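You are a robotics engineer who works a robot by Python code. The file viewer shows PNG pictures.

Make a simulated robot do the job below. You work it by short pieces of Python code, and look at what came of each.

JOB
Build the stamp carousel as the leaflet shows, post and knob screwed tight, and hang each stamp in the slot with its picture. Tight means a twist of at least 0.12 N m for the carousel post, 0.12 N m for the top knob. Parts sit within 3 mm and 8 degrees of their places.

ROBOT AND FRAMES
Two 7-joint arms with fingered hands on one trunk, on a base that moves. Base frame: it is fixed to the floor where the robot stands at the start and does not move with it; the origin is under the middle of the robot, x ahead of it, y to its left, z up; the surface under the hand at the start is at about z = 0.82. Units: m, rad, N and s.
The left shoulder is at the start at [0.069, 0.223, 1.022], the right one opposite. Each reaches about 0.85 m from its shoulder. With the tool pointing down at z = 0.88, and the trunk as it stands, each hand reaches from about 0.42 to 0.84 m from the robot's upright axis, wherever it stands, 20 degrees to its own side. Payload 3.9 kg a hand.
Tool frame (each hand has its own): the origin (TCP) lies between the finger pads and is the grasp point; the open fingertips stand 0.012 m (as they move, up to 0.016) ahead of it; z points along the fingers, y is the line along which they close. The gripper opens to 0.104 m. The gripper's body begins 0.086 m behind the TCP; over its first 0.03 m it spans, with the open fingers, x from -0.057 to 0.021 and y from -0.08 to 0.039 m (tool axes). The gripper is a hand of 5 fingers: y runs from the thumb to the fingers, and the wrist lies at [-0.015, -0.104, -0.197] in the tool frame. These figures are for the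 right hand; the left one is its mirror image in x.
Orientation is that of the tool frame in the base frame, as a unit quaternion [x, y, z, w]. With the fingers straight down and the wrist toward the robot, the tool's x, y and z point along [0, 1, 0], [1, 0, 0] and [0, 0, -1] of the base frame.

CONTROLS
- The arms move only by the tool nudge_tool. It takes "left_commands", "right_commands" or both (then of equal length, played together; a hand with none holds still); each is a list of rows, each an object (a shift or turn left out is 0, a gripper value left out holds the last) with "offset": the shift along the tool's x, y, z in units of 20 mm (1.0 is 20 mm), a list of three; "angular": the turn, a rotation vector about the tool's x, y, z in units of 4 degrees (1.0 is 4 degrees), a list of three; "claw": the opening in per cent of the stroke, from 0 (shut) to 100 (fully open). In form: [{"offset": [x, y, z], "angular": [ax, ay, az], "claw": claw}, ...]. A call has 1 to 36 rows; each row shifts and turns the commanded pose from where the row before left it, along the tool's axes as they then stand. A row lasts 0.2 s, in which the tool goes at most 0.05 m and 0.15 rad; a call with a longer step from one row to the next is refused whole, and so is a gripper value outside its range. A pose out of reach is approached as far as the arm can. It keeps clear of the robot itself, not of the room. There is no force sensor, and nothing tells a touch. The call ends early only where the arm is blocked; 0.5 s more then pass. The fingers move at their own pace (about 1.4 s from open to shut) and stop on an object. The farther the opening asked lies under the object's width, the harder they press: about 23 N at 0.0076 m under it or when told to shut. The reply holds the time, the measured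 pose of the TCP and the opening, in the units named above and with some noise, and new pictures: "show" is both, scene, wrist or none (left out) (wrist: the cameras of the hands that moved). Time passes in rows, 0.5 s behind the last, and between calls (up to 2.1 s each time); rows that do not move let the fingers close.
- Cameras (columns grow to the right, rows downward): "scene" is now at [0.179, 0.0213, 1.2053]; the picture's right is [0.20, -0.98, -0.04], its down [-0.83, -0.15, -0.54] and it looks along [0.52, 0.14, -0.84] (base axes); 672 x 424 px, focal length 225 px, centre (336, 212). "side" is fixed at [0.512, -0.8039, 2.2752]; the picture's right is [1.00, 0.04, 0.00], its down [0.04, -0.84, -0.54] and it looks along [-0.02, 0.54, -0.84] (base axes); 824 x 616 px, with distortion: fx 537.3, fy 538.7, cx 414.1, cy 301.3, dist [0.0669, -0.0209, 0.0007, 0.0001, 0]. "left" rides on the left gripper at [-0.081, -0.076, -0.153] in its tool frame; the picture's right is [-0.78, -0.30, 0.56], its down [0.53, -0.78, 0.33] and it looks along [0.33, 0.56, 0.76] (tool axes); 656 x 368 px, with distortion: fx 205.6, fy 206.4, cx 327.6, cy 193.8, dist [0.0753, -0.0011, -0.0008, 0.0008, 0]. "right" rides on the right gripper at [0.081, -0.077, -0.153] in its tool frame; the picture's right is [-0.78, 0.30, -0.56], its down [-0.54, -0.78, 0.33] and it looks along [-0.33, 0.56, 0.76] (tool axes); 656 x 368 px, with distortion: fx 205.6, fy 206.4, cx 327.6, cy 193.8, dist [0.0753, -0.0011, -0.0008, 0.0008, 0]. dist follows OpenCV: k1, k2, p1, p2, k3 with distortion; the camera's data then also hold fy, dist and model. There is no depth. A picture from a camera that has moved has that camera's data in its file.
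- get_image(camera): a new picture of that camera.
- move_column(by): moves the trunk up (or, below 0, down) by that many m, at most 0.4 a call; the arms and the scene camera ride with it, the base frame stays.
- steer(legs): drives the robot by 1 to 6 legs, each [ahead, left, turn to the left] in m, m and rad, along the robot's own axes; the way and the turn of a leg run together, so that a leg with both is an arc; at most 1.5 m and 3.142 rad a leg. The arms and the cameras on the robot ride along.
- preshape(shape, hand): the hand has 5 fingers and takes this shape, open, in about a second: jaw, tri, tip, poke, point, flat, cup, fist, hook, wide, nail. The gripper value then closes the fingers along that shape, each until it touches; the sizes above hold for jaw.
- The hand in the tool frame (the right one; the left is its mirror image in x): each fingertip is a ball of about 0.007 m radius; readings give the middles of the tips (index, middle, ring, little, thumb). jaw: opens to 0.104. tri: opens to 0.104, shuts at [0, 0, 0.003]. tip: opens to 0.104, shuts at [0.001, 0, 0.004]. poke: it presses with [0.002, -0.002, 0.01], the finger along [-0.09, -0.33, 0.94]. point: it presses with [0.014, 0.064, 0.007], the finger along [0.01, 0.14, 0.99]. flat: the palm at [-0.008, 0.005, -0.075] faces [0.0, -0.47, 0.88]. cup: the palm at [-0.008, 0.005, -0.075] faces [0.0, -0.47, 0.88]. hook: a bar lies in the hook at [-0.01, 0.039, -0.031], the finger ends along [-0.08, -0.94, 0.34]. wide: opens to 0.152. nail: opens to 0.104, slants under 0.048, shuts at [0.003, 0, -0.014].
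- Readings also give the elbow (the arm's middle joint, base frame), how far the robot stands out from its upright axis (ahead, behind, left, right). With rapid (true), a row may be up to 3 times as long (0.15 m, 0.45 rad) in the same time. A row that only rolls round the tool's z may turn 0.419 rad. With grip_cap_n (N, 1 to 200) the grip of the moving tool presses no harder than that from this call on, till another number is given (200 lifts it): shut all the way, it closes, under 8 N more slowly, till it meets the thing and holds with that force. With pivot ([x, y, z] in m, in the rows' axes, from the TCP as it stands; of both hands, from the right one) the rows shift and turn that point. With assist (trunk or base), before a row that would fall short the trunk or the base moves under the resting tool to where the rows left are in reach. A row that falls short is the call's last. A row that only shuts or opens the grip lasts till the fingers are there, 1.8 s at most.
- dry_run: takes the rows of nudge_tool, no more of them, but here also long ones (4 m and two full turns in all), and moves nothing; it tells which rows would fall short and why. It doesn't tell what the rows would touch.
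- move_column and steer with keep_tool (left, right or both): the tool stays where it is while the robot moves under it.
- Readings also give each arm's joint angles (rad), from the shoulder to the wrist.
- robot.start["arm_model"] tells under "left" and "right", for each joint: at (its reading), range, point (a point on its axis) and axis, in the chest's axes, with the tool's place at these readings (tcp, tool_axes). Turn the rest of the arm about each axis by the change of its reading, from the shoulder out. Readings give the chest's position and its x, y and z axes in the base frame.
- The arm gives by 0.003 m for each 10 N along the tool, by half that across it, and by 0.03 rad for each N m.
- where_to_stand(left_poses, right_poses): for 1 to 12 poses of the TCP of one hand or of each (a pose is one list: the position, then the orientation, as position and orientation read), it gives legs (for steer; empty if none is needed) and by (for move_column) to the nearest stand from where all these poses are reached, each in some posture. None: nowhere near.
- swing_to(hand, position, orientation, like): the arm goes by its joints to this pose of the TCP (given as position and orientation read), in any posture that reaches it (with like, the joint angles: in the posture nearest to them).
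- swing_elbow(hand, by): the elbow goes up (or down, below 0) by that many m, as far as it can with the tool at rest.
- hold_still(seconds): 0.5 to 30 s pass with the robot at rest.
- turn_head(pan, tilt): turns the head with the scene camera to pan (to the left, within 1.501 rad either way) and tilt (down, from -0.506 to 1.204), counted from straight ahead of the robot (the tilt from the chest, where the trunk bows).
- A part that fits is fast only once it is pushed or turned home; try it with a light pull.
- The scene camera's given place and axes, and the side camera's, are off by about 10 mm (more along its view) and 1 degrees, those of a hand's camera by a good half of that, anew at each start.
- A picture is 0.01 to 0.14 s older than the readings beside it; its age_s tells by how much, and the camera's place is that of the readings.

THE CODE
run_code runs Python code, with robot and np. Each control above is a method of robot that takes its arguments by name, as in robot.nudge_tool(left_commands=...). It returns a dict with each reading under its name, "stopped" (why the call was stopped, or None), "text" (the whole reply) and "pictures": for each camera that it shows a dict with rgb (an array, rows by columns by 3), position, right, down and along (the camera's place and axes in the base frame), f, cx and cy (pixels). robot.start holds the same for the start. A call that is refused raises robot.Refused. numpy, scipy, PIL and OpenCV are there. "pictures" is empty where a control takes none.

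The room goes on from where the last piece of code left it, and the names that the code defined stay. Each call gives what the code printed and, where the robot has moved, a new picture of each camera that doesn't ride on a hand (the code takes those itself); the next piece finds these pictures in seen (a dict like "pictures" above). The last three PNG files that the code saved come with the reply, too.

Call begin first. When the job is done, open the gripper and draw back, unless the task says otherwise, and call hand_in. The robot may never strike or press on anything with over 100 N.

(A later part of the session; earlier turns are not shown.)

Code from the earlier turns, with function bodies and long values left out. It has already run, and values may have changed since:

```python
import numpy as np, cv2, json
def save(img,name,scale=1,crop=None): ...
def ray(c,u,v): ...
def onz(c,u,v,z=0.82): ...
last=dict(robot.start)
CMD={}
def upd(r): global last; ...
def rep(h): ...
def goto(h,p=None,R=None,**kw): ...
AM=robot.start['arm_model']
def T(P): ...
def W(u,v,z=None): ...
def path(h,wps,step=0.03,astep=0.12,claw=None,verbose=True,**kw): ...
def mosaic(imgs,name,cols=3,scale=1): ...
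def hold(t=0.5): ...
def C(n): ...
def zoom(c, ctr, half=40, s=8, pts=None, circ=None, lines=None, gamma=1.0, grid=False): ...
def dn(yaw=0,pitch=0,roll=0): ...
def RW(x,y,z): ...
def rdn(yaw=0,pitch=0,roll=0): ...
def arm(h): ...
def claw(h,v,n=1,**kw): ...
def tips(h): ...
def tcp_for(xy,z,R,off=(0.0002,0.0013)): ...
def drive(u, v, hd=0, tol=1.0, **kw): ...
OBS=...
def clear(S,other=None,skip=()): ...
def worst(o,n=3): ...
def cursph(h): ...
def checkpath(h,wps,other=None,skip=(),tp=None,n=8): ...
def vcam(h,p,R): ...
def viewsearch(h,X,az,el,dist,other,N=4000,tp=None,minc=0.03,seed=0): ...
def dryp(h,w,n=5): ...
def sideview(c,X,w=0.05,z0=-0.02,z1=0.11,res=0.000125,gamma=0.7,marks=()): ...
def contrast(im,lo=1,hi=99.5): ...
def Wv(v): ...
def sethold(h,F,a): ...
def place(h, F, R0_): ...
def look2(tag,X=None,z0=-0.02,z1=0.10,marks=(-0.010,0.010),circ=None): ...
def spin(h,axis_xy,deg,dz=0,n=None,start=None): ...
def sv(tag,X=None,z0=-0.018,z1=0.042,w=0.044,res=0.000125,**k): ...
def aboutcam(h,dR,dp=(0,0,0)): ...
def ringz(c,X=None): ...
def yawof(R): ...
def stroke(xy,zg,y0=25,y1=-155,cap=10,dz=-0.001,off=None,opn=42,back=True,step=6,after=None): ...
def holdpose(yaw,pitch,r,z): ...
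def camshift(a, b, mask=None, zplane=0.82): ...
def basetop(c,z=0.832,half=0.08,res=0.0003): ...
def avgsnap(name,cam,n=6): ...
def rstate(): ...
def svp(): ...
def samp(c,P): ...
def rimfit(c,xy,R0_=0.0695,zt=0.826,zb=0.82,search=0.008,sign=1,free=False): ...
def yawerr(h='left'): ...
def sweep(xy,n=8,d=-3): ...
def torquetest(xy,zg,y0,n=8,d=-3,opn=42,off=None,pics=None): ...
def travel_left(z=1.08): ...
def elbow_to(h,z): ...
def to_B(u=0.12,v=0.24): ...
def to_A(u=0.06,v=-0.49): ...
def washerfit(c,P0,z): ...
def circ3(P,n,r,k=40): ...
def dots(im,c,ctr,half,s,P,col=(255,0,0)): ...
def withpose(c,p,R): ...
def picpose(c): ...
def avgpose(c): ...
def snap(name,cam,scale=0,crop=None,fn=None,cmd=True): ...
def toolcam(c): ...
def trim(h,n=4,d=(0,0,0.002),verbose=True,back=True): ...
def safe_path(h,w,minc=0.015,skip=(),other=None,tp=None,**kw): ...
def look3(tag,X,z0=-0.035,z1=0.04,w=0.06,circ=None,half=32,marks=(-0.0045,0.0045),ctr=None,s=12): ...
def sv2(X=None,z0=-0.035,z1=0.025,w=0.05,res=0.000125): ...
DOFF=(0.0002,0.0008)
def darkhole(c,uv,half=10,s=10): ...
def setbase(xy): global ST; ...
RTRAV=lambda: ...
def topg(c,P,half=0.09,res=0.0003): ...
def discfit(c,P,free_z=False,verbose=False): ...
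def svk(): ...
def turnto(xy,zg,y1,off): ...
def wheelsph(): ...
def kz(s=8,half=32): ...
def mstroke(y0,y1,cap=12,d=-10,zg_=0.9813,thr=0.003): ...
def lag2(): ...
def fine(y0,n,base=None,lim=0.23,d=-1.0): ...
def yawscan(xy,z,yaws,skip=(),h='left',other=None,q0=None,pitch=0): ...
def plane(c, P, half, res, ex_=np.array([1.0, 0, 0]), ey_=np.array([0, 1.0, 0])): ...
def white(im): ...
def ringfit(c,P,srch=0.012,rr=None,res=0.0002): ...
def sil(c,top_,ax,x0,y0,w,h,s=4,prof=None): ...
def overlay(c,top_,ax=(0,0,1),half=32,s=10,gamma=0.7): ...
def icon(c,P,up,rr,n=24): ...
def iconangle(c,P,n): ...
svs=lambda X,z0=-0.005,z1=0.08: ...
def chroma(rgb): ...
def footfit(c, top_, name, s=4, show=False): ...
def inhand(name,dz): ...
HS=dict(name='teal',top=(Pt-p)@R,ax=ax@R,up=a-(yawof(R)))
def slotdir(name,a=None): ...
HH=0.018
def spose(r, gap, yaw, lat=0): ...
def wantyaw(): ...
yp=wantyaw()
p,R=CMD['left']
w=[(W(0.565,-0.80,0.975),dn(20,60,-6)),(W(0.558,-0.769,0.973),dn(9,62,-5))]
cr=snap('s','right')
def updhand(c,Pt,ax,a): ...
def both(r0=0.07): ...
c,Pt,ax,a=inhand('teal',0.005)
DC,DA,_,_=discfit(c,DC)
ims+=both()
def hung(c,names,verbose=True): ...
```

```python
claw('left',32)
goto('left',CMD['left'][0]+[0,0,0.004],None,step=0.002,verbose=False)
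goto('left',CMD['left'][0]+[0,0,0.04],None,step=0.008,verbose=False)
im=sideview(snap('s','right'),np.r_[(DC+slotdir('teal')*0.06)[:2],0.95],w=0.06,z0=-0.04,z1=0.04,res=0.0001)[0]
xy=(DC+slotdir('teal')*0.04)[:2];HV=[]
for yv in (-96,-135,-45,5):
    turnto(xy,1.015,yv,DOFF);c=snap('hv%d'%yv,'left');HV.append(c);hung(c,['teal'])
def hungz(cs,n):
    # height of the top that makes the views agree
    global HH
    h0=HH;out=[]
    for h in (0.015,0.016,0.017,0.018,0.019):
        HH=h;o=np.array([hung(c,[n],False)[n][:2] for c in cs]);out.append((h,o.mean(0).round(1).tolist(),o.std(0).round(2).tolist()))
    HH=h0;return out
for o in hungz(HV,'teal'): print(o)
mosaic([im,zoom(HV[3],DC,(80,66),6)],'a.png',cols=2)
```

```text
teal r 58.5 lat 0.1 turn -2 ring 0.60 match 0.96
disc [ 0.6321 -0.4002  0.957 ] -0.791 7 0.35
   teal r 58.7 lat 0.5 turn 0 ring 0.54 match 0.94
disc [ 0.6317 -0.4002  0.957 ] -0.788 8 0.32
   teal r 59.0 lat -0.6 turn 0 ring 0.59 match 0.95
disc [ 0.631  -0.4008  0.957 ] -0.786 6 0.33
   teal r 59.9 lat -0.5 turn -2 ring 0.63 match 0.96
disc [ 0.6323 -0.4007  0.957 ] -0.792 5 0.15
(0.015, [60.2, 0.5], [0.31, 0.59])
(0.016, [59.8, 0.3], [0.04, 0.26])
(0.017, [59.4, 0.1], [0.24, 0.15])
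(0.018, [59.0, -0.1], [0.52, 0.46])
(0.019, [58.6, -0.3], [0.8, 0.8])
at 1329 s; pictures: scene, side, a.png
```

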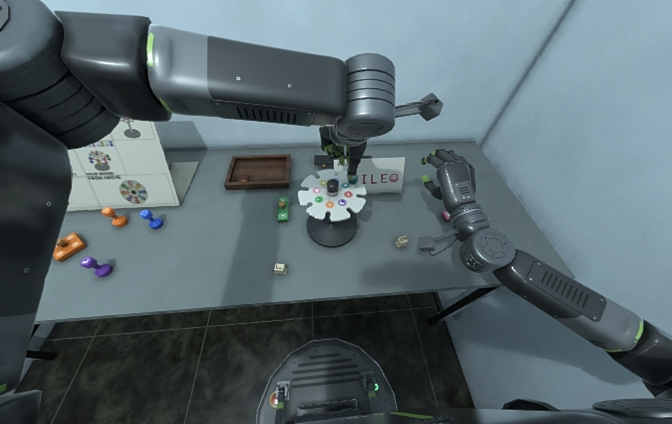

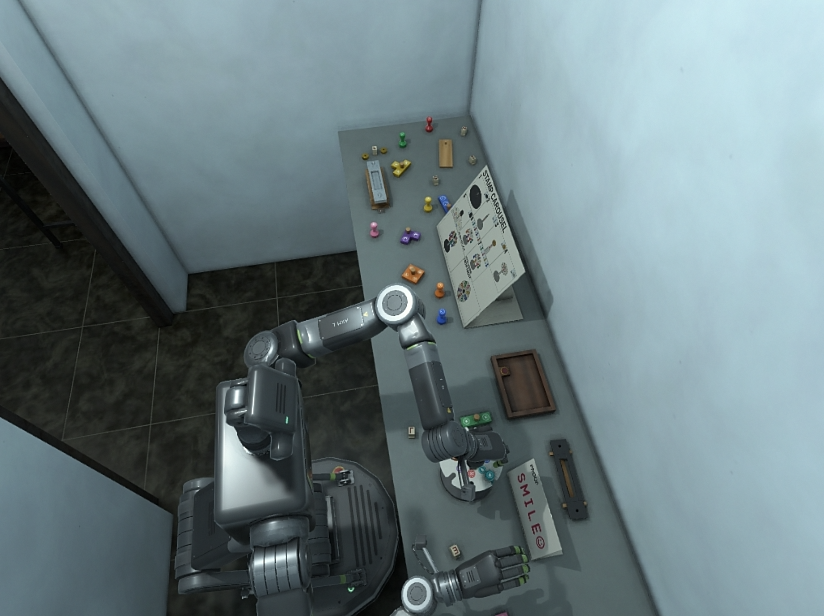

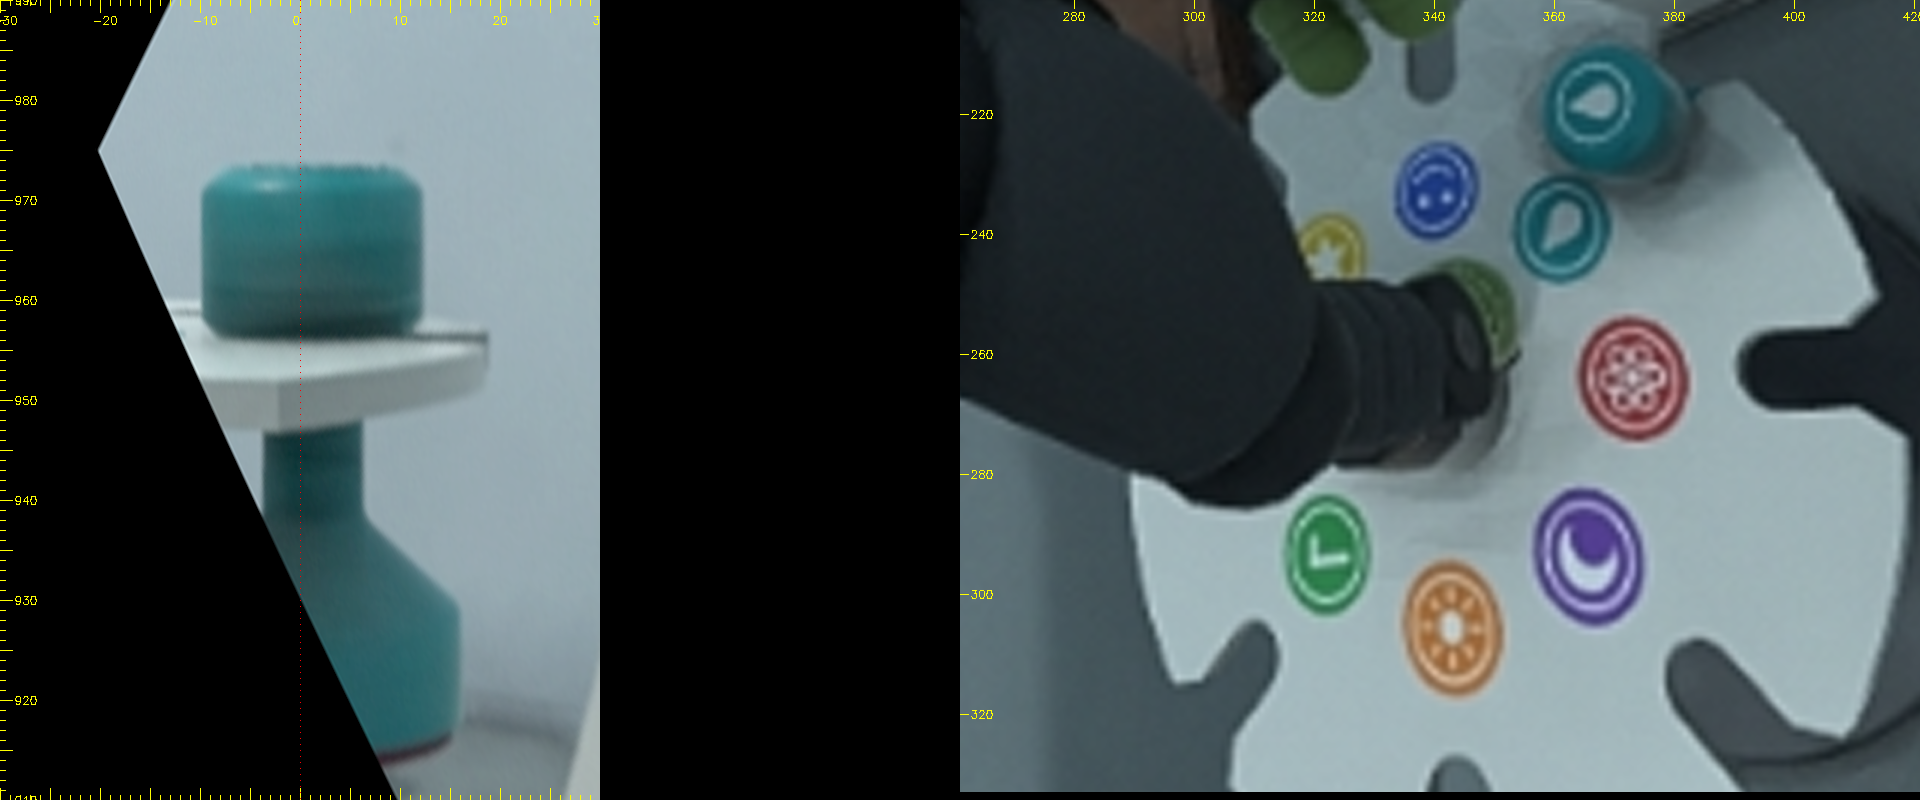

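```python
HH=0.0168;ZG=0.8735;DZ=0.005;SOFF=(0.001,-0.002);ZT=0.8765
DC=np.r_[0.6315,-0.4005,0.957];DA=-0.79;setbase(DC[:2]);OBS['wheel']=OBS['wheel'][:3]+(0.975,)
HUNG=['teal']
goto('left',np.r_[CMD['left'][0][:2],1.08],None,verbose=False)
safe_path('left',[(RW(0.46,0.20,1.08),rdn(0))],minc=0.03);elbow_to('left',1.10)
safe_path('right',[(W(0.52,-0.78,1.08),dn(9,45,-3)),RTRAV()],minc=0.03);arm('right')
print(T(last['right_elbow']),T(last['left_elbow']),last['chest position'])
```

```text
check left [('stud', 0.079), ('wheel', 0.093), ('card1', 0.161), ('card2', 0.185)] ik 0.0 q [ 2.12  0.97 -1.7   2.08  1.36 -1.39  1.14]
every row is in reach
left t 1333.3 p [ 0.5755 -0.1623  1.0799] err mm [-0.3 -0.9 -0.1] rot err deg [ 0.  -0.2  0. ] w 0.031 q [2.112, 0.962, -1.684, 2.091, 1.358, -1.401, 1.154]
left elbow [ 0.327 -0.043  1.102] out [0.522, 0.387, 0.523, 0.586]
check right [('wall', 0.069), ('card3', 0.083), ('wheel', 0.114), ('table', 0.118)] ik 0.1999 q [ 2.13  1.16 -2.54  2.48  2.83  1.06 -1.11]
right hand would fall short: row 4, 5, 6, 7, 8, 9, 10 (row 4: joint 5 at its end (1 is at the shoulder); short by 0.02 m and 0.052 rad; another posture of the arm reaches the last pose; with assist the robot looks for a place from which the rows are in reach)
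Traceback (most recent call last):
  File "code138", line 6, in <module>
    safe_path('right',[(W(0.52,-0.78,1.08),dn(9,45,-3)),RTRAV()],minc=0.03);arm('right')
    ~~~~~~~~~^^^^^^^^^^^^^^^^^^^^^^^^^^^^^^^^^^^^^^^^^^^^^^^^^^^^^^^^^^^^^^
  File "code81", line 5, in safe_path
    if not dryp(h,w,n=max(1,min(5,36//len(w)))): raise RuntimeError('reach')
                                                 ^^^^^^^^^^^^^^^^^^^^^^^^^^^
RuntimeError: reach
at 1335 s; pictures: scene, side
```

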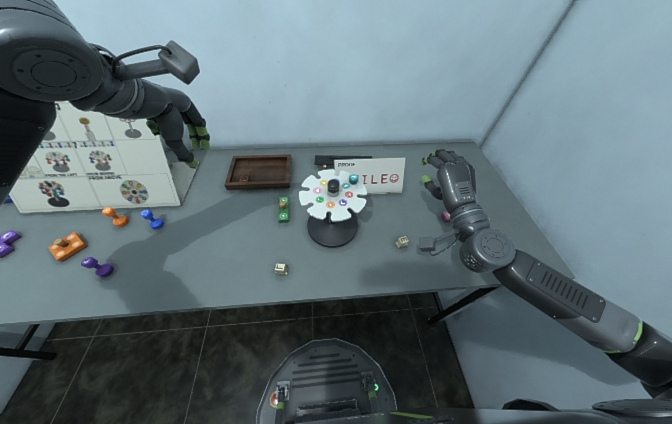

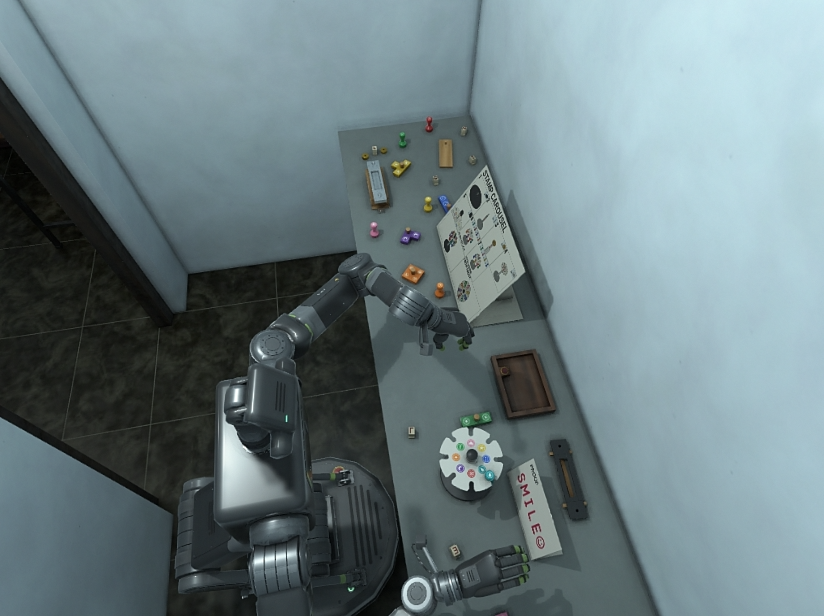

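```python
w=[(W(0.575,-0.804,0.98),dn(26,57,-8)),(W(0.56,-0.80,1.03),dn(30,45,-4)),(W(0.48,-0.80,1.07),dn(35,12)),RTRAV()]
safe_path('right',w,minc=0.03);arm('right')
print(T(last['right_elbow']),T(last['left_elbow']),last['chest position'])
```

```text
check right [('wall', 0.069), ('card3', 0.072), ('table', 0.099), ('dieE', 0.103)] ik 0.0013 q [-0.02  2.53  0.08  2.23  1.57 -0.31  1.02]
right hand would fall short: row 10, 19 (row 10: the arm can't take that pose from this posture; short by 0.004 m and 0.017 rad; another posture of the arm reaches the last pose; with assist the robot looks for a place from which the rows are in reach)
Traceback (most recent call last):
  File "code139", line 2, in <module>
    safe_path('right',w,minc=0.03);arm('right')
    ~~~~~~~~~^^^^^^^^^^^^^^^^^^^^^
  File "code81", line 5, in safe_path
    if not dryp(h,w,n=max(1,min(5,36//len(w)))): raise RuntimeError('reach')
                                                 ^^^^^^^^^^^^^^^^^^^^^^^^^^^
RuntimeError: reach
at 1335 s; pictures: scene, side
```

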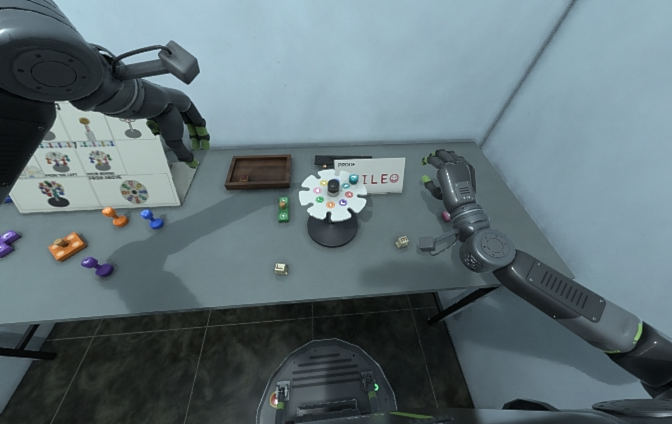

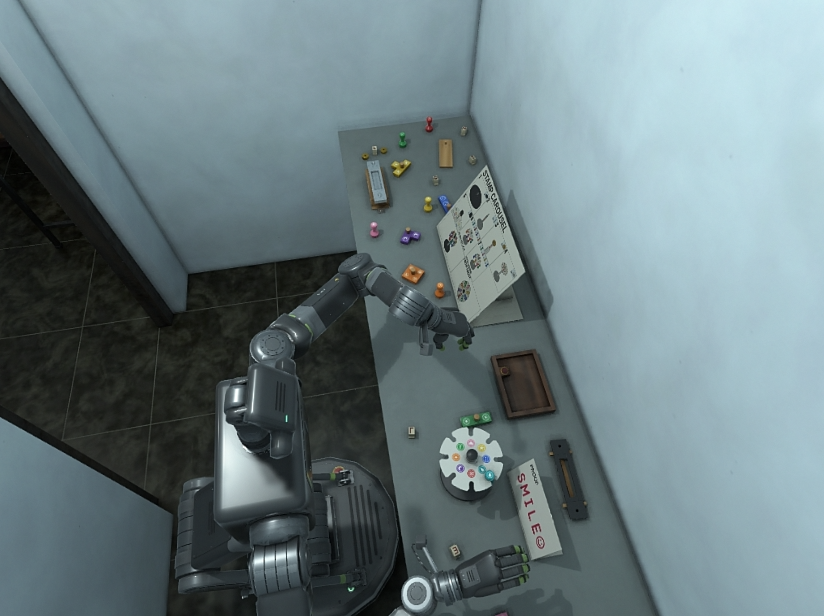

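```python
print(AM['right']['range'])
safe_path('right',[(W(0.585,-0.80,0.98),dn(32,55,-8))],minc=0.03);arm('right')
for w in ([(W(0.58,-0.80,1.0),dn(40,35,-4)),(W(0.52,-0.79,1.04),dn(40,12)),RTRAV()],[(W(0.58,-0.80,1.0),dn(40,35,-4)),(W(0.52,-0.79,1.04),dn(40,12)),(RW(0.46,-0.26,1.08),rdn(25,10))]):
    checkpath('right',w);dryp('right',w,n=10)
```

```text
[[-1.15192, 2.96706], [-0.40143, 2.56563], [-2.56563, 2.56563], [0.03491, 2.51327], [-2.86234, 2.86234], [-2.00713, 2.00713], [-3.00197, 3.00197]]
check right [('card3', 0.068), ('wall', 0.097), ('table', 0.1), ('dieE', 0.103)] ik 0.0 q [ 0.05  1.1  -0.12  1.96  2.13 -0.06 -1.12]
every row is in reach
right t 1336.4 p [ 0.7561 -0.6419  0.9805] err mm [-0.6 -1.9  0.5] rot err deg [-0.2 -0.   0.1] w 0.0264 q [0.051, 1.087, -0.101, 1.953, 2.11, -0.086, -1.107]
right elbow [ 0.105 -1.004  0.992] out [0.56, 0.387, 0.523, 0.59]
check right [('card3', 0.072), ('wall', 0.076), ('card2', 0.119), ('pinkT', 0.12)] ik 0.0001 q [ 1.32  1.17 -0.75  2.23  1.21 -1.5   0.76]
every row is in reach
check right [('card3', 0.072), ('wall', 0.076), ('card2', 0.119), ('pinkT', 0.12)] ik 0.0001 q [ 1.26  1.19 -0.74  2.1   1.37 -1.31  0.41]
every row is in reach
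at 1336 s; pictures: scene, side
```

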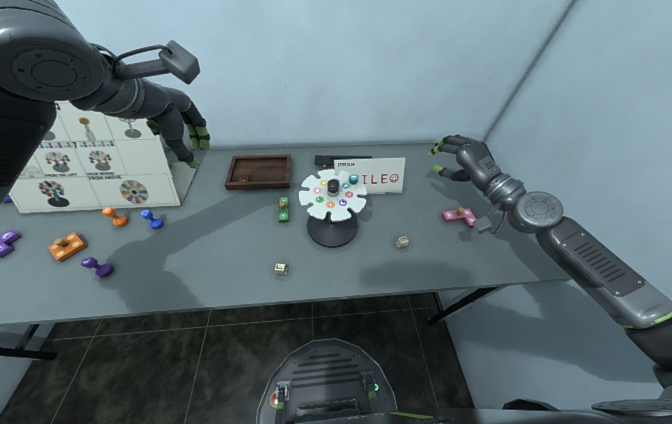

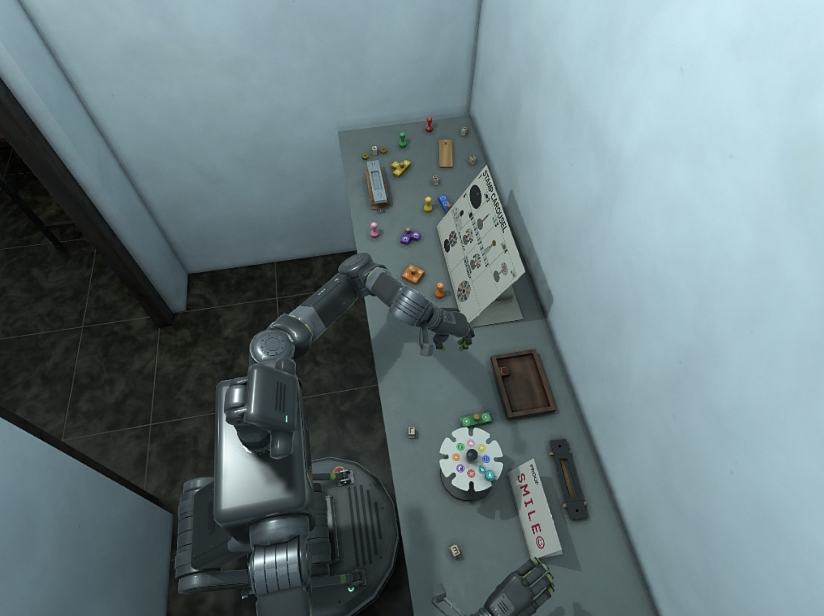

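```python
safe_path('right',[(W(0.58,-0.80,1.0),dn(40,35,-4)),(W(0.52,-0.79,1.04),dn(40,12)),RTRAV()],minc=0.03,astep=0.1);arm('right')
claw('left',44)
to_B()
cs=snap('sB','scene');save(cs,'a.png',2);arm('left');arm('right');print(T(last['left_elbow']))
```

```text
check right [('card3', 0.072), ('wall', 0.076), ('card2', 0.119), ('pinkT', 0.12)] ik 0.0001 q [ 1.32  1.17 -0.75  2.23  1.21 -1.5   0.76]
every row is in reach
right t 1340.0 p [ 0.6631 -0.6151  1.0896] err mm [ 0.6 -1.5 -0.4] rot err deg [-0.  -0.1 -0.1] w 0.0264 q [1.325, 1.176, -0.74, 2.232, 1.218, -1.494, 0.757]
right elbow [ 0.22  -1.01   1.117] out [0.52, 0.387, 0.523, 0.597]
robot [0.0449 0.2068] hd 0.61 None [] [0.524, 0.387, 0.523, 0.597] w 0.0421 0.0264
robot [0.1244 0.2391] hd 0.44 None [] [0.526, 0.386, 0.524, 0.597] w 0.0421 0.0264
left elbow [0.381 0.689 1.1  ] out [0.524, 0.387, 0.523, 0.597]
right elbow [ 0.29  -0.279  1.116] out [0.524, 0.387, 0.523, 0.597]
[0.3815 0.6888 1.1002]
at 1348 s; pictures: scene, side, a.png
```

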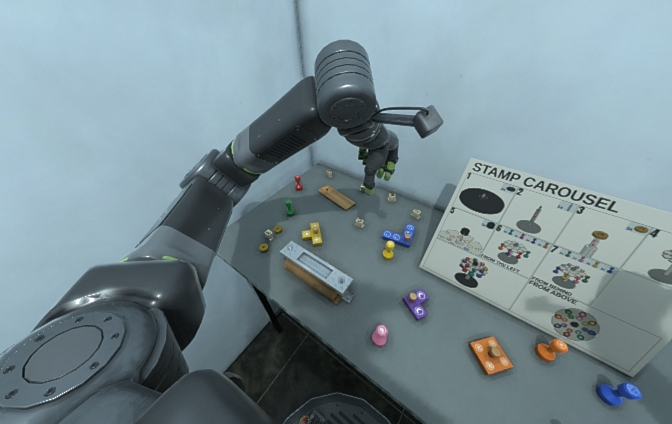

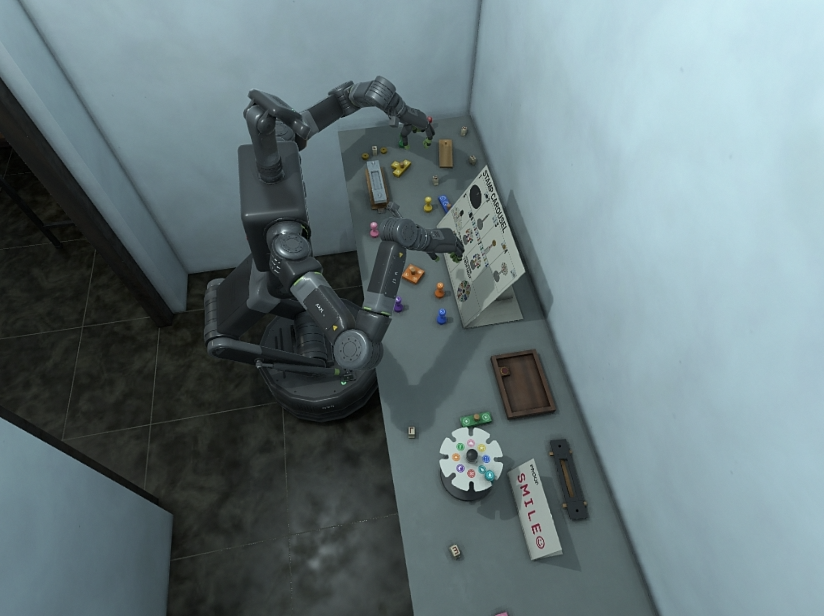

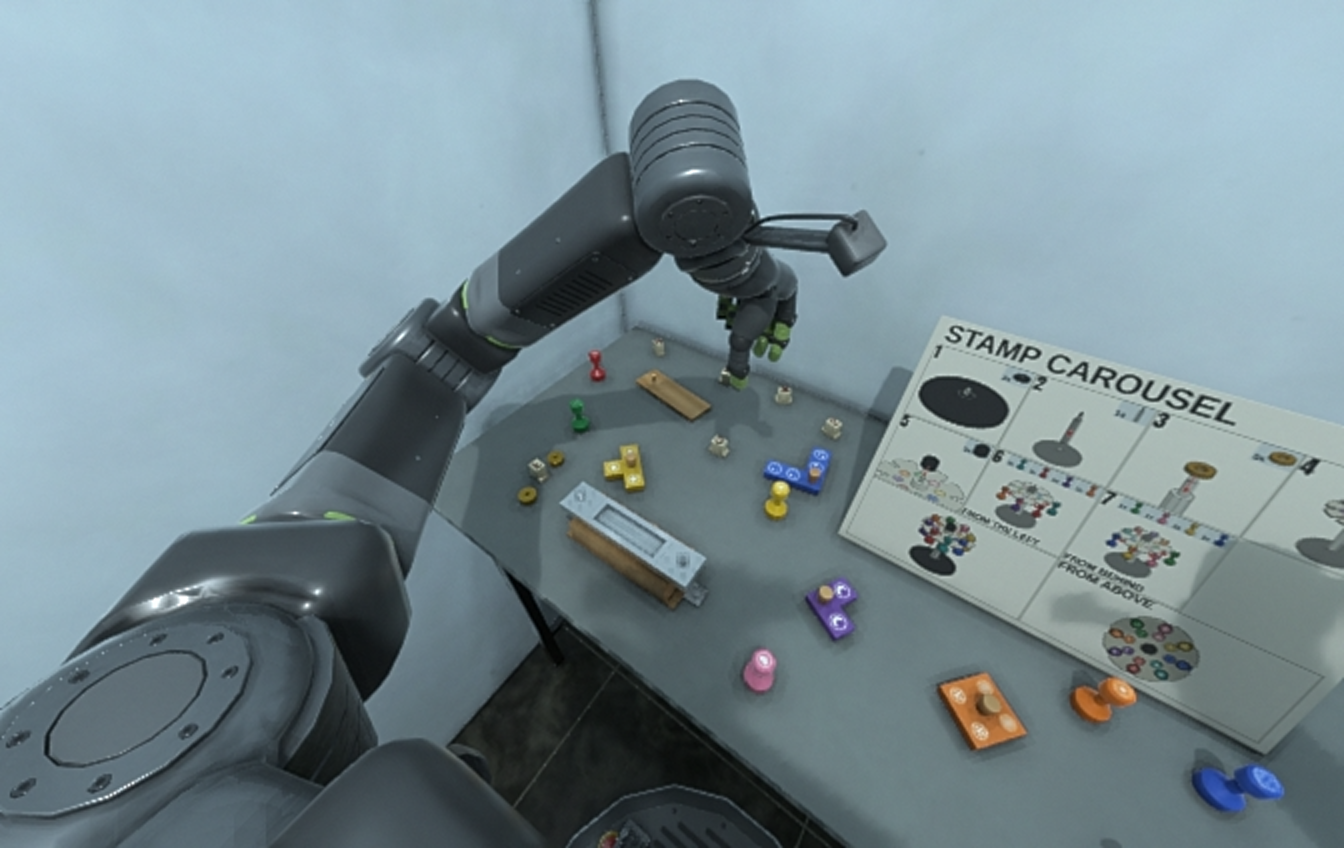

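```python
cd=snap('dB_','side')
for n,(a,b) in dict(red=((298.5,187.5),(429,130)),green=((290,211.5),(403,145)),yellow=((388.5,254),(427.5,208)),pink=((379.5,339),(374.5,233)),orange=((546,351),(439.5,294)),blue=((609,394),(442,320))).items():
    A=T(onz(cs,*a,0.828));B=T(onz(cd,*b,0.828));print(n,A.round(3),B.round(3));OBS[n]=(A[0],A[1],0.02,0.878)
for n,(uv,r,z) in dict(yellowT=((313,234),0.045,0.86),blueT=((399,236),0.055,0.86),purpleT=((416,304),0.045,0.86),orangeT=((491,355),0.045,0.86),board=((337,197),0.07,0.845),die1=((329.5,174),0.018,0.85),die2=((359.5,223),0.018,0.85),die3=((269,235),0.04,0.85),die4=((392,198),0.018,0.85),die5=((416,214),0.018,0.85),die6=((363,190),0.018,0.85)).items():
    A=T(onz(cs,*uv,0.83));OBS[n]=(A[0],A[1],r,z);print(n,A.round(3))
for k,uv in enumerate([(290,260),(317,277),(342,295)]):
    A=T(onz(cs,*uv,0.835));OBS['press%d'%k]=(A[0],A[1],0.045,0.885);print(A.round(3))
trim('left')
w=[(W(0.62,0.68,1.0),dn(25))]
safe_path('left',w,minc=0.03);arm('left');trim('left')
c=snap('r1','left');save(c,'a.png',2)
```

```text
red [0.712 0.835 0.828] [0.703 0.794 0.828]
green [0.592 0.767 0.828] [0.586 0.729 0.828]
yellow [0.613 0.407 0.828] [0.612 0.391 0.828]
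pink [0.401 0.329 0.828] [0.407 0.313 0.828]
orange [0.567 0.044 0.828] [0.574 0.022 0.828]
blue [ 0.548 -0.047  0.828] [ 0.56  -0.075  0.828]
yellowT [0.553 0.633 0.83 ]
blueT [0.689 0.409 0.83 ]
purpleT [0.515 0.292 0.83 ]
orangeT [0.498 0.133 0.83 ]
board [0.743 0.673 0.83 ]
die1 [0.851 0.785 0.83 ]
die2 [0.672 0.536 0.83 ]
die3 [0.475 0.746 0.83 ]
die4 [0.844 0.502 0.83 ]
die5 [0.809 0.401 0.83 ]
die6 [0.83  0.613 0.83 ]
[0.441 0.623 0.835]
[0.441 0.528 0.835]
[0.436 0.447 0.835]
trim left [-1.9 -1.8  0.2] [-0.04 -0.05 -0.02]
check left [('wall', 0.047), ('green', 0.127), ('yellowT', 0.129), ('board', 0.145)] ik 0.0 q [ 1.19  1.26 -0.87  1.82  1.   -1.46  0.88]
every row is in reach
left t 1354.3 p [0.4441 0.8057 1.0007] err mm [ 1.4 -1.   0.7] rot err deg [-0.1 -0.2  0.1] w 0.0421 q [1.182, 1.246, -0.859, 1.824, 0.99, -1.475, 0.89]
left elbow [0.261 0.772 1.105] out [0.562, 0.387, 0.602, 0.596]
trim left [ 1.3 -1.1 -0.5] [-0.04 -0.18  0.07]
at 1357 s; pictures: scene, side, a.png
```

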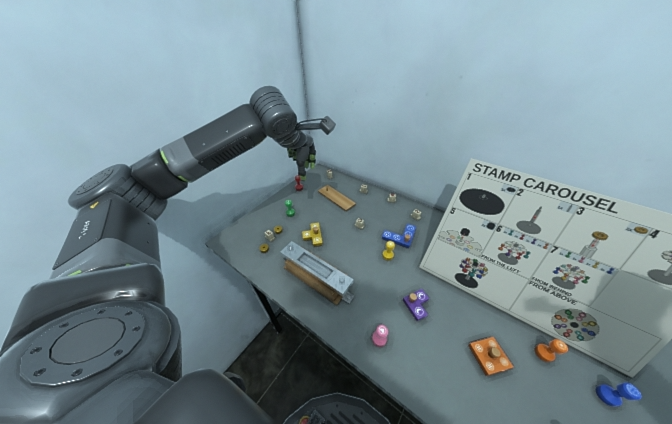

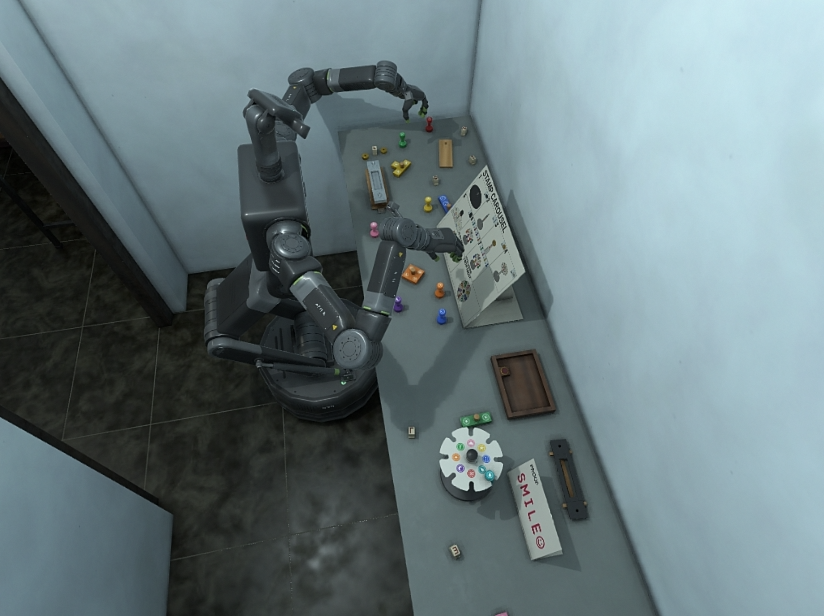

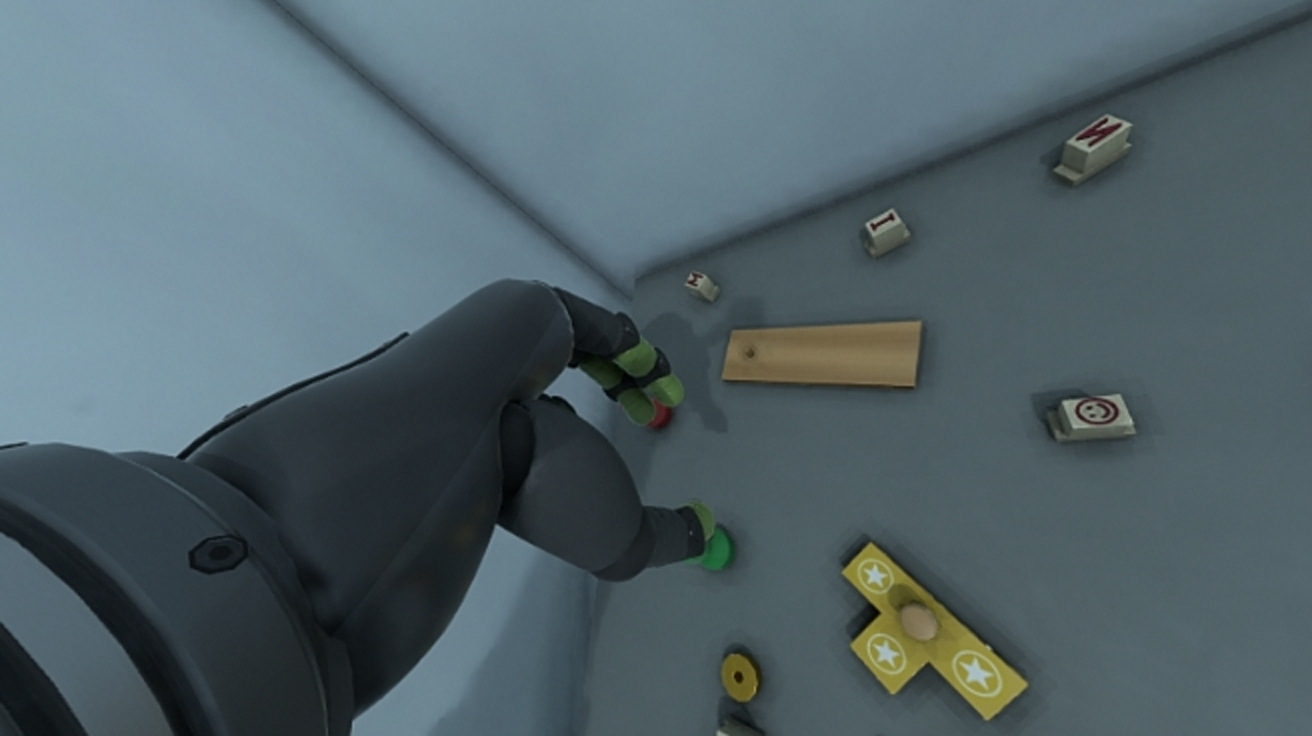

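```python
c=C('r1')
print('table corner',T(onz(c,318,140)),'left edge',T(onz(c,296,300)),T(onz(c,293,360)),'back edge',T(onz(c,450,89)),T(onz(c,640,12)))
print('red foot',T(onz(c,329,207,0.826)),'green foot',T(onz(c,357,274,0.826)))
# wall corner line from two cameras
def planeof(c,a,b):
    o,w1=ray(c,*a);_,w2=ray(c,*b);n=np.cross(w1,w2);return n/np.linalg.norm(n),o
def vline(c,uv):
    o,w=ray(c,*uv);d=w[:2]/np.linalg.norm(w[:2]);return o[:2],d
cs=snap('sB2','scene')
for uv in [(140,3),(230,77),(305,142)]:
    o,d=vline(c,uv)
    for uw in (0.88,0.90):
        to,td=T(np.r_[o,0])[:2],T(np.r_[o+d,0])[:2]-T(np.r_[o,0])[:2];s=(uw-to[0])/td[0];print(uv,uw,(to+s*td).round(3),end=' ')
    print()
for uv in [(296,5),(303,70)]:
    o,d=vline(cs,uv)
    for uw in (0.88,0.90):
        to,td=T(np.r_[o,0])[:2],T(np.r_[o+d,0])[:2]-T(np.r_[o,0])[:2];s=(uw-to[0])/td[0];print(uv,uw,(to+s*td).round(3),end=' ')
    print()
upd(robot.swing_elbow(hand='left',by=0.1));arm('left');rep('left')
```

```text
table corner [0.8869 0.8646 0.82  ] left edge [0.533  0.8754 0.82  ] [0.4484 0.8658 0.82  ] back edge [0.8884 0.5859 0.82  ] [0.8887 0.4154 0.82  ]
red foot [0.7053 0.8113 0.826 ] green foot [0.5852 0.7461 0.826 ]
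(140, 3) 0.88 [0.88  0.889] (140, 3) 0.9 [0.9  0.91] 
(230, 77) 0.88 [0.88  0.886] (230, 77) 0.9 [0.9   0.906] 
(305, 142) 0.88 [0.88  0.892] (305, 142) 0.9 [0.9   0.913] 
(296, 5) 0.88 [0.88  0.893] (296, 5) 0.9 [0.9   0.911] 
(303, 70) 0.88 [0.88  0.894] (303, 70) 0.9 [0.9   0.913] 
left elbow [0.242 0.772 1.209] out [0.559, 0.388, 0.603, 0.597]
left t 1359.2 p [0.4415 0.8074 1.0004] err mm [-1.2  0.7  0.4] rot err deg [-0.2 -0.1  0.1] w 0.0421 q [2.314, 1.269, -2.22, 1.827, 1.208, -1.162, 1.045]
at 1359 s; pictures: scene, side
```

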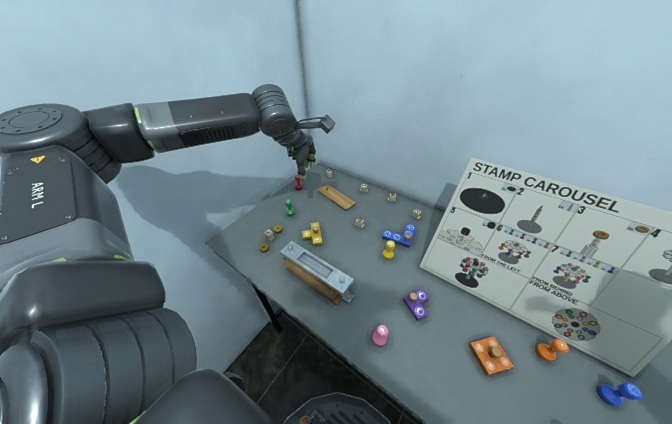

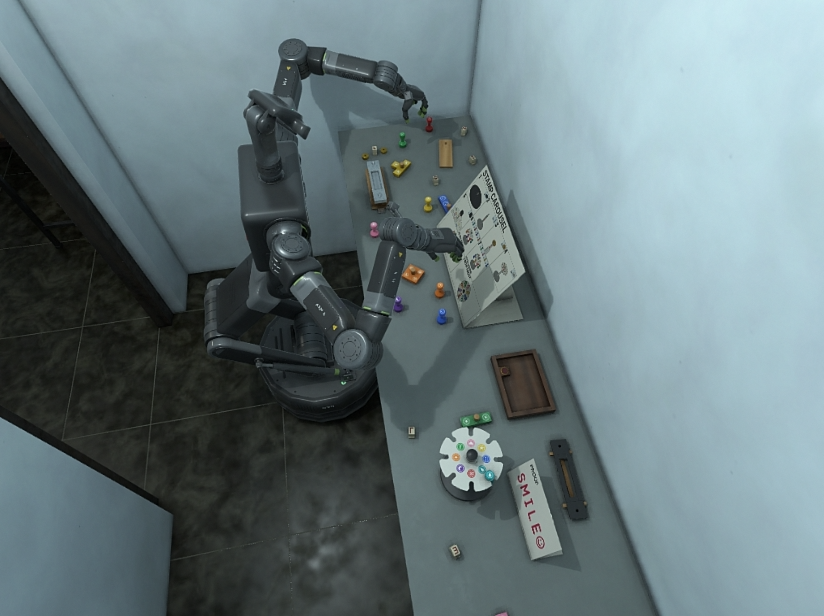

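```python
upd(robot.swing_elbow(hand='left',by=-0.09));arm('left')
drive(0.12,0.15)
OBS['red']=(0.705,0.811,0.018,0.878);OBS['green']=(0.585,0.746,0.018,0.878)
trim('left');tp=tips('left')
yawscan(W(0.705,0.811),ZG,range(25,-50,-15),skip=('red',))
yawscan(W(0.705,0.811),ZG,range(40,140,15),skip=('red',))
```

```text
left elbow [0.254 0.772 1.125] out [0.559, 0.388, 0.604, 0.596]
robot [0.1188 0.1554] hd 0.67 None [] [0.56, 0.388, 0.602, 0.598] w 0.0421 0.0264
trim left [-0.6  2.7 -0.4] [-0.13  0.12  0.02]
25 ik 0.0001 [('wall', 0.01), ('table', 0.042), ('board', 0.067)] [ 1.3  1.  -1.1  0.6  1.3 -0.9 -0. ]
10 ik 0.0001 [('wall', 0.013), ('table', 0.042), ('board', 0.061)] [ 1.4  0.8 -1.   0.1  1.5 -0.9 -0.7]
-5 ik 0.0339 [('wall', -0.008), ('table', 0.042), ('board', 0.054)] [ 1.4  0.8 -0.7  0.1  1.3 -1.1 -1. ]
-20 ik 0.062 [('wall', -0.034), ('table', 0.042), ('board', 0.048)] [ 1.4  0.8 -0.4  0.1  1.1 -1.3 -1.3]
-35 ik 0.0891 [('wall', -0.056), ('table', 0.042), ('board', 0.044)] [ 1.5  0.8 -0.3  0.1  1.  -1.4 -1.5]
40 ik 0.0 [('wall', 0.011), ('table', 0.042), ('board', 0.059)] [ 1.3  1.  -1.1  0.7  1.  -0.9  0.4]
55 ik 0.0 [('wall', 0.016), ('table', 0.042), ('board', 0.052)] [ 1.3  0.9 -1.2  0.6  0.9 -1.   0.8]
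70 ik 0.0 [('wall', 0.019), ('table', 0.042), ('board', 0.047)] [ 1.4  0.8 -1.2  0.5  0.8 -1.1  1. ]
85 ik 0.0043 [('wall', 0.019), ('table', 0.042), ('board', 0.043)] [ 1.5  0.6 -1.2  0.1  0.7 -1.1  1.1]
100 ik 0.0338 [('wall', 0.021), ('board', 0.041), ('table', 0.042)] [ 1.5  0.5 -1.2  0.1  0.6 -1.3  1.4]
115 ik 0.0592 [('wall', 0.022), ('board', 0.042), ('table', 0.042)] [ 1.5  0.5 -1.1  0.1  0.5 -1.4  1.6]
130 ik 0.0869 [('wall', 0.022), ('table', 0.042), ('board', 0.045)] [ 1.5  0.5 -1.   0.1  0.4 -1.6  1.8]
at 1366 s; pictures: scene, side
```

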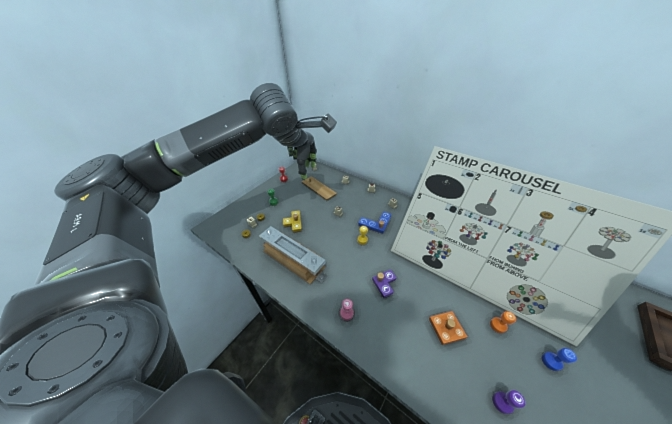

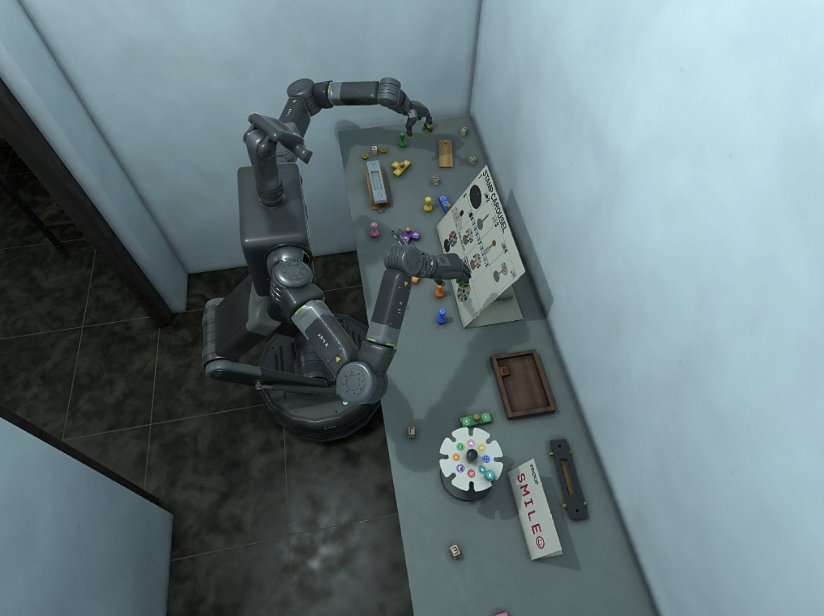

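```python
drive(0.12,0.20);trim('left')
xy=W(0.705,0.809)[:2]
w=[(tcp_for(W(0.68,0.74)[:2],0.98,dn(60),SOFF),dn(60)),(tcp_for(xy,0.95,dn(60),SOFF),dn(60)),(tcp_for(xy,0.912,dn(60),SOFF),dn(60))]
safe_path('left',w,minc=0.012,skip=('red',),step=0.02);arm('left');trim('left',6)
def locate(name,xy,srch=0.014):
    c=snap('loc','left');Pt,sc=ringfit(c,np.r_[xy[:2],ZT],srch);ax,k,f=footfit(c,Pt,name);a,s=iconangle(c,Pt,name)
    print(name,'at',Pt[:2].round(4),'T',T(Pt)[:2].round(4),'ring',round(sc,2),'tilt',np.degrees(ax[:2]).round(1),k,f,'icon',a,s)
    return c,Pt,a
c,Pt,a=locate('red',xy)
mosaic([overlay(c,Pt),cv2.resize(c['rgb'],None,fx=1.74,fy=1.74)],'a.png',cols=2)
```

```text
robot [0.1186 0.1944] hd 0.55 None [] [0.56, 0.388, 0.605, 0.595] w 0.0421 0.0264
trim left [-0.3 -1.3  0.7] [ 0.06  0.02 -0.  ]
check left [('wall', 0.018), ('board', 0.074), ('table', 0.08), ('green', 0.092)] ik 0.0 q [ 1.35  0.94 -1.13  0.89  0.78 -1.26  1.01]
every row is in reach
left t 1373.6 p [0.4984 0.9547 0.9107] err mm [ 1.9  1.  -1.3] rot err deg [-0.1 -0.1 -0.3] w 0.0421 q [1.346, 0.946, -1.108, 0.902, 0.768, -1.269, 1.005]
left elbow [0.346 0.677 1.095] out [0.639, 0.388, 0.672, 0.596]
trim left [0.2 0.6 1.3] [-0.14 -0.03 -0.3 ]
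red at [0.4959 0.9584] T [0.7074 0.8149] ring 0.65 tilt [ 0.4 -0.5] 0.995 1.2 icon 342.0 0.86
at 1378 s; pictures: scene, side
```

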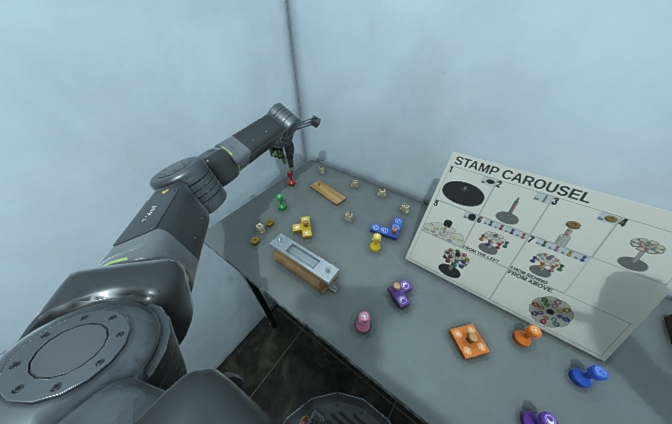

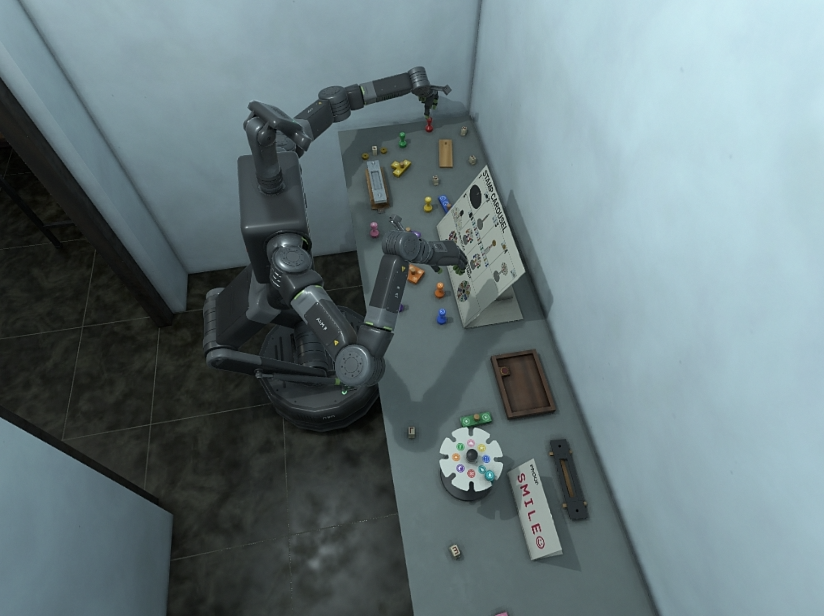

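```python
save(c,'b.png',2)
def pick(name,Pt,yaw,minc=0.008,lift=0.03):
    global HS
    xy=Pt[:2];R=dn(yaw)
    safe_path('left',[(tcp_for(xy,0.895,R,SOFF),R)],minc=minc,skip=(name,),step=0.01,verbose=False)
    c,P2,a=locate(name,xy,0.006);ims=[overlay(c,P2)]
    if np.linalg.norm(P2[:2]-xy)>0.004: mosaic(ims,'a.png',cols=1);raise RuntimeError('fits differ')
    xy=P2[:2]
    path('left',[(tcp_for(xy,0.893,R,SOFF),R),(tcp_for(xy,ZG,R,SOFF),R)],step=0.007)
    claw('left',0,grip_cap_n=5);hold(0.5);claw('left',0,grip_cap_n=8)
    print('grip',last['left_gripper_width'],(tips('left')[[0,1,4]]*1000).round(1).tolist())
    goto('left',CMD['left'][0]+[0,0,lift],None,step=0.008,verbose=False)
    c,Pt,ax,a=inhand(name,DZ);ims.append(overlay(c,Pt,ax));p,R=CMD['left']
    HS=dict(name=name,top=(Pt-p)@R,ax=ax@R,up=a-yawof(R));OBS.pop(name,None)
    mosaic(ims,'a.png',cols=2)
pick('red',Pt,60)
print(wantyaw())
```

```text
check left [('wall', 0.012), ('table', 0.063), ('board', 0.065), ('green', 0.091)] ik 0.0 q [ 1.32  0.93 -1.11  0.85  0.76 -1.22  1.  ]
every row is in reach
red at [0.4959 0.9593] T [0.7076 0.8158] ring 0.7 tilt [0.3 0.2] 1.003 1.9 icon 160.0 0.87
left t 1379.5 p [0.4985 0.9609 0.8734] err mm [ 1.  -0.  -0.1] rot err deg [0.5 0.2 0.3] w 0.0421 q [1.281, 0.913, -1.105, 0.834, 0.742, -1.187, 1.025]
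grip 0.0127 [[-8.4, 11.4, 3.8], [9.0, 15.3, 4.4], [0.9, -17.6, 2.8]]
red top in tool [ 1.7  0.8 -5. ] ring 0.62 tilt tool [-1.5  3.9] 0.968 0.8 icon 216.0 0.87 w 0.0129
-66.26366581533503
at 1384 s; pictures: scene, side, b.png, a.png
```

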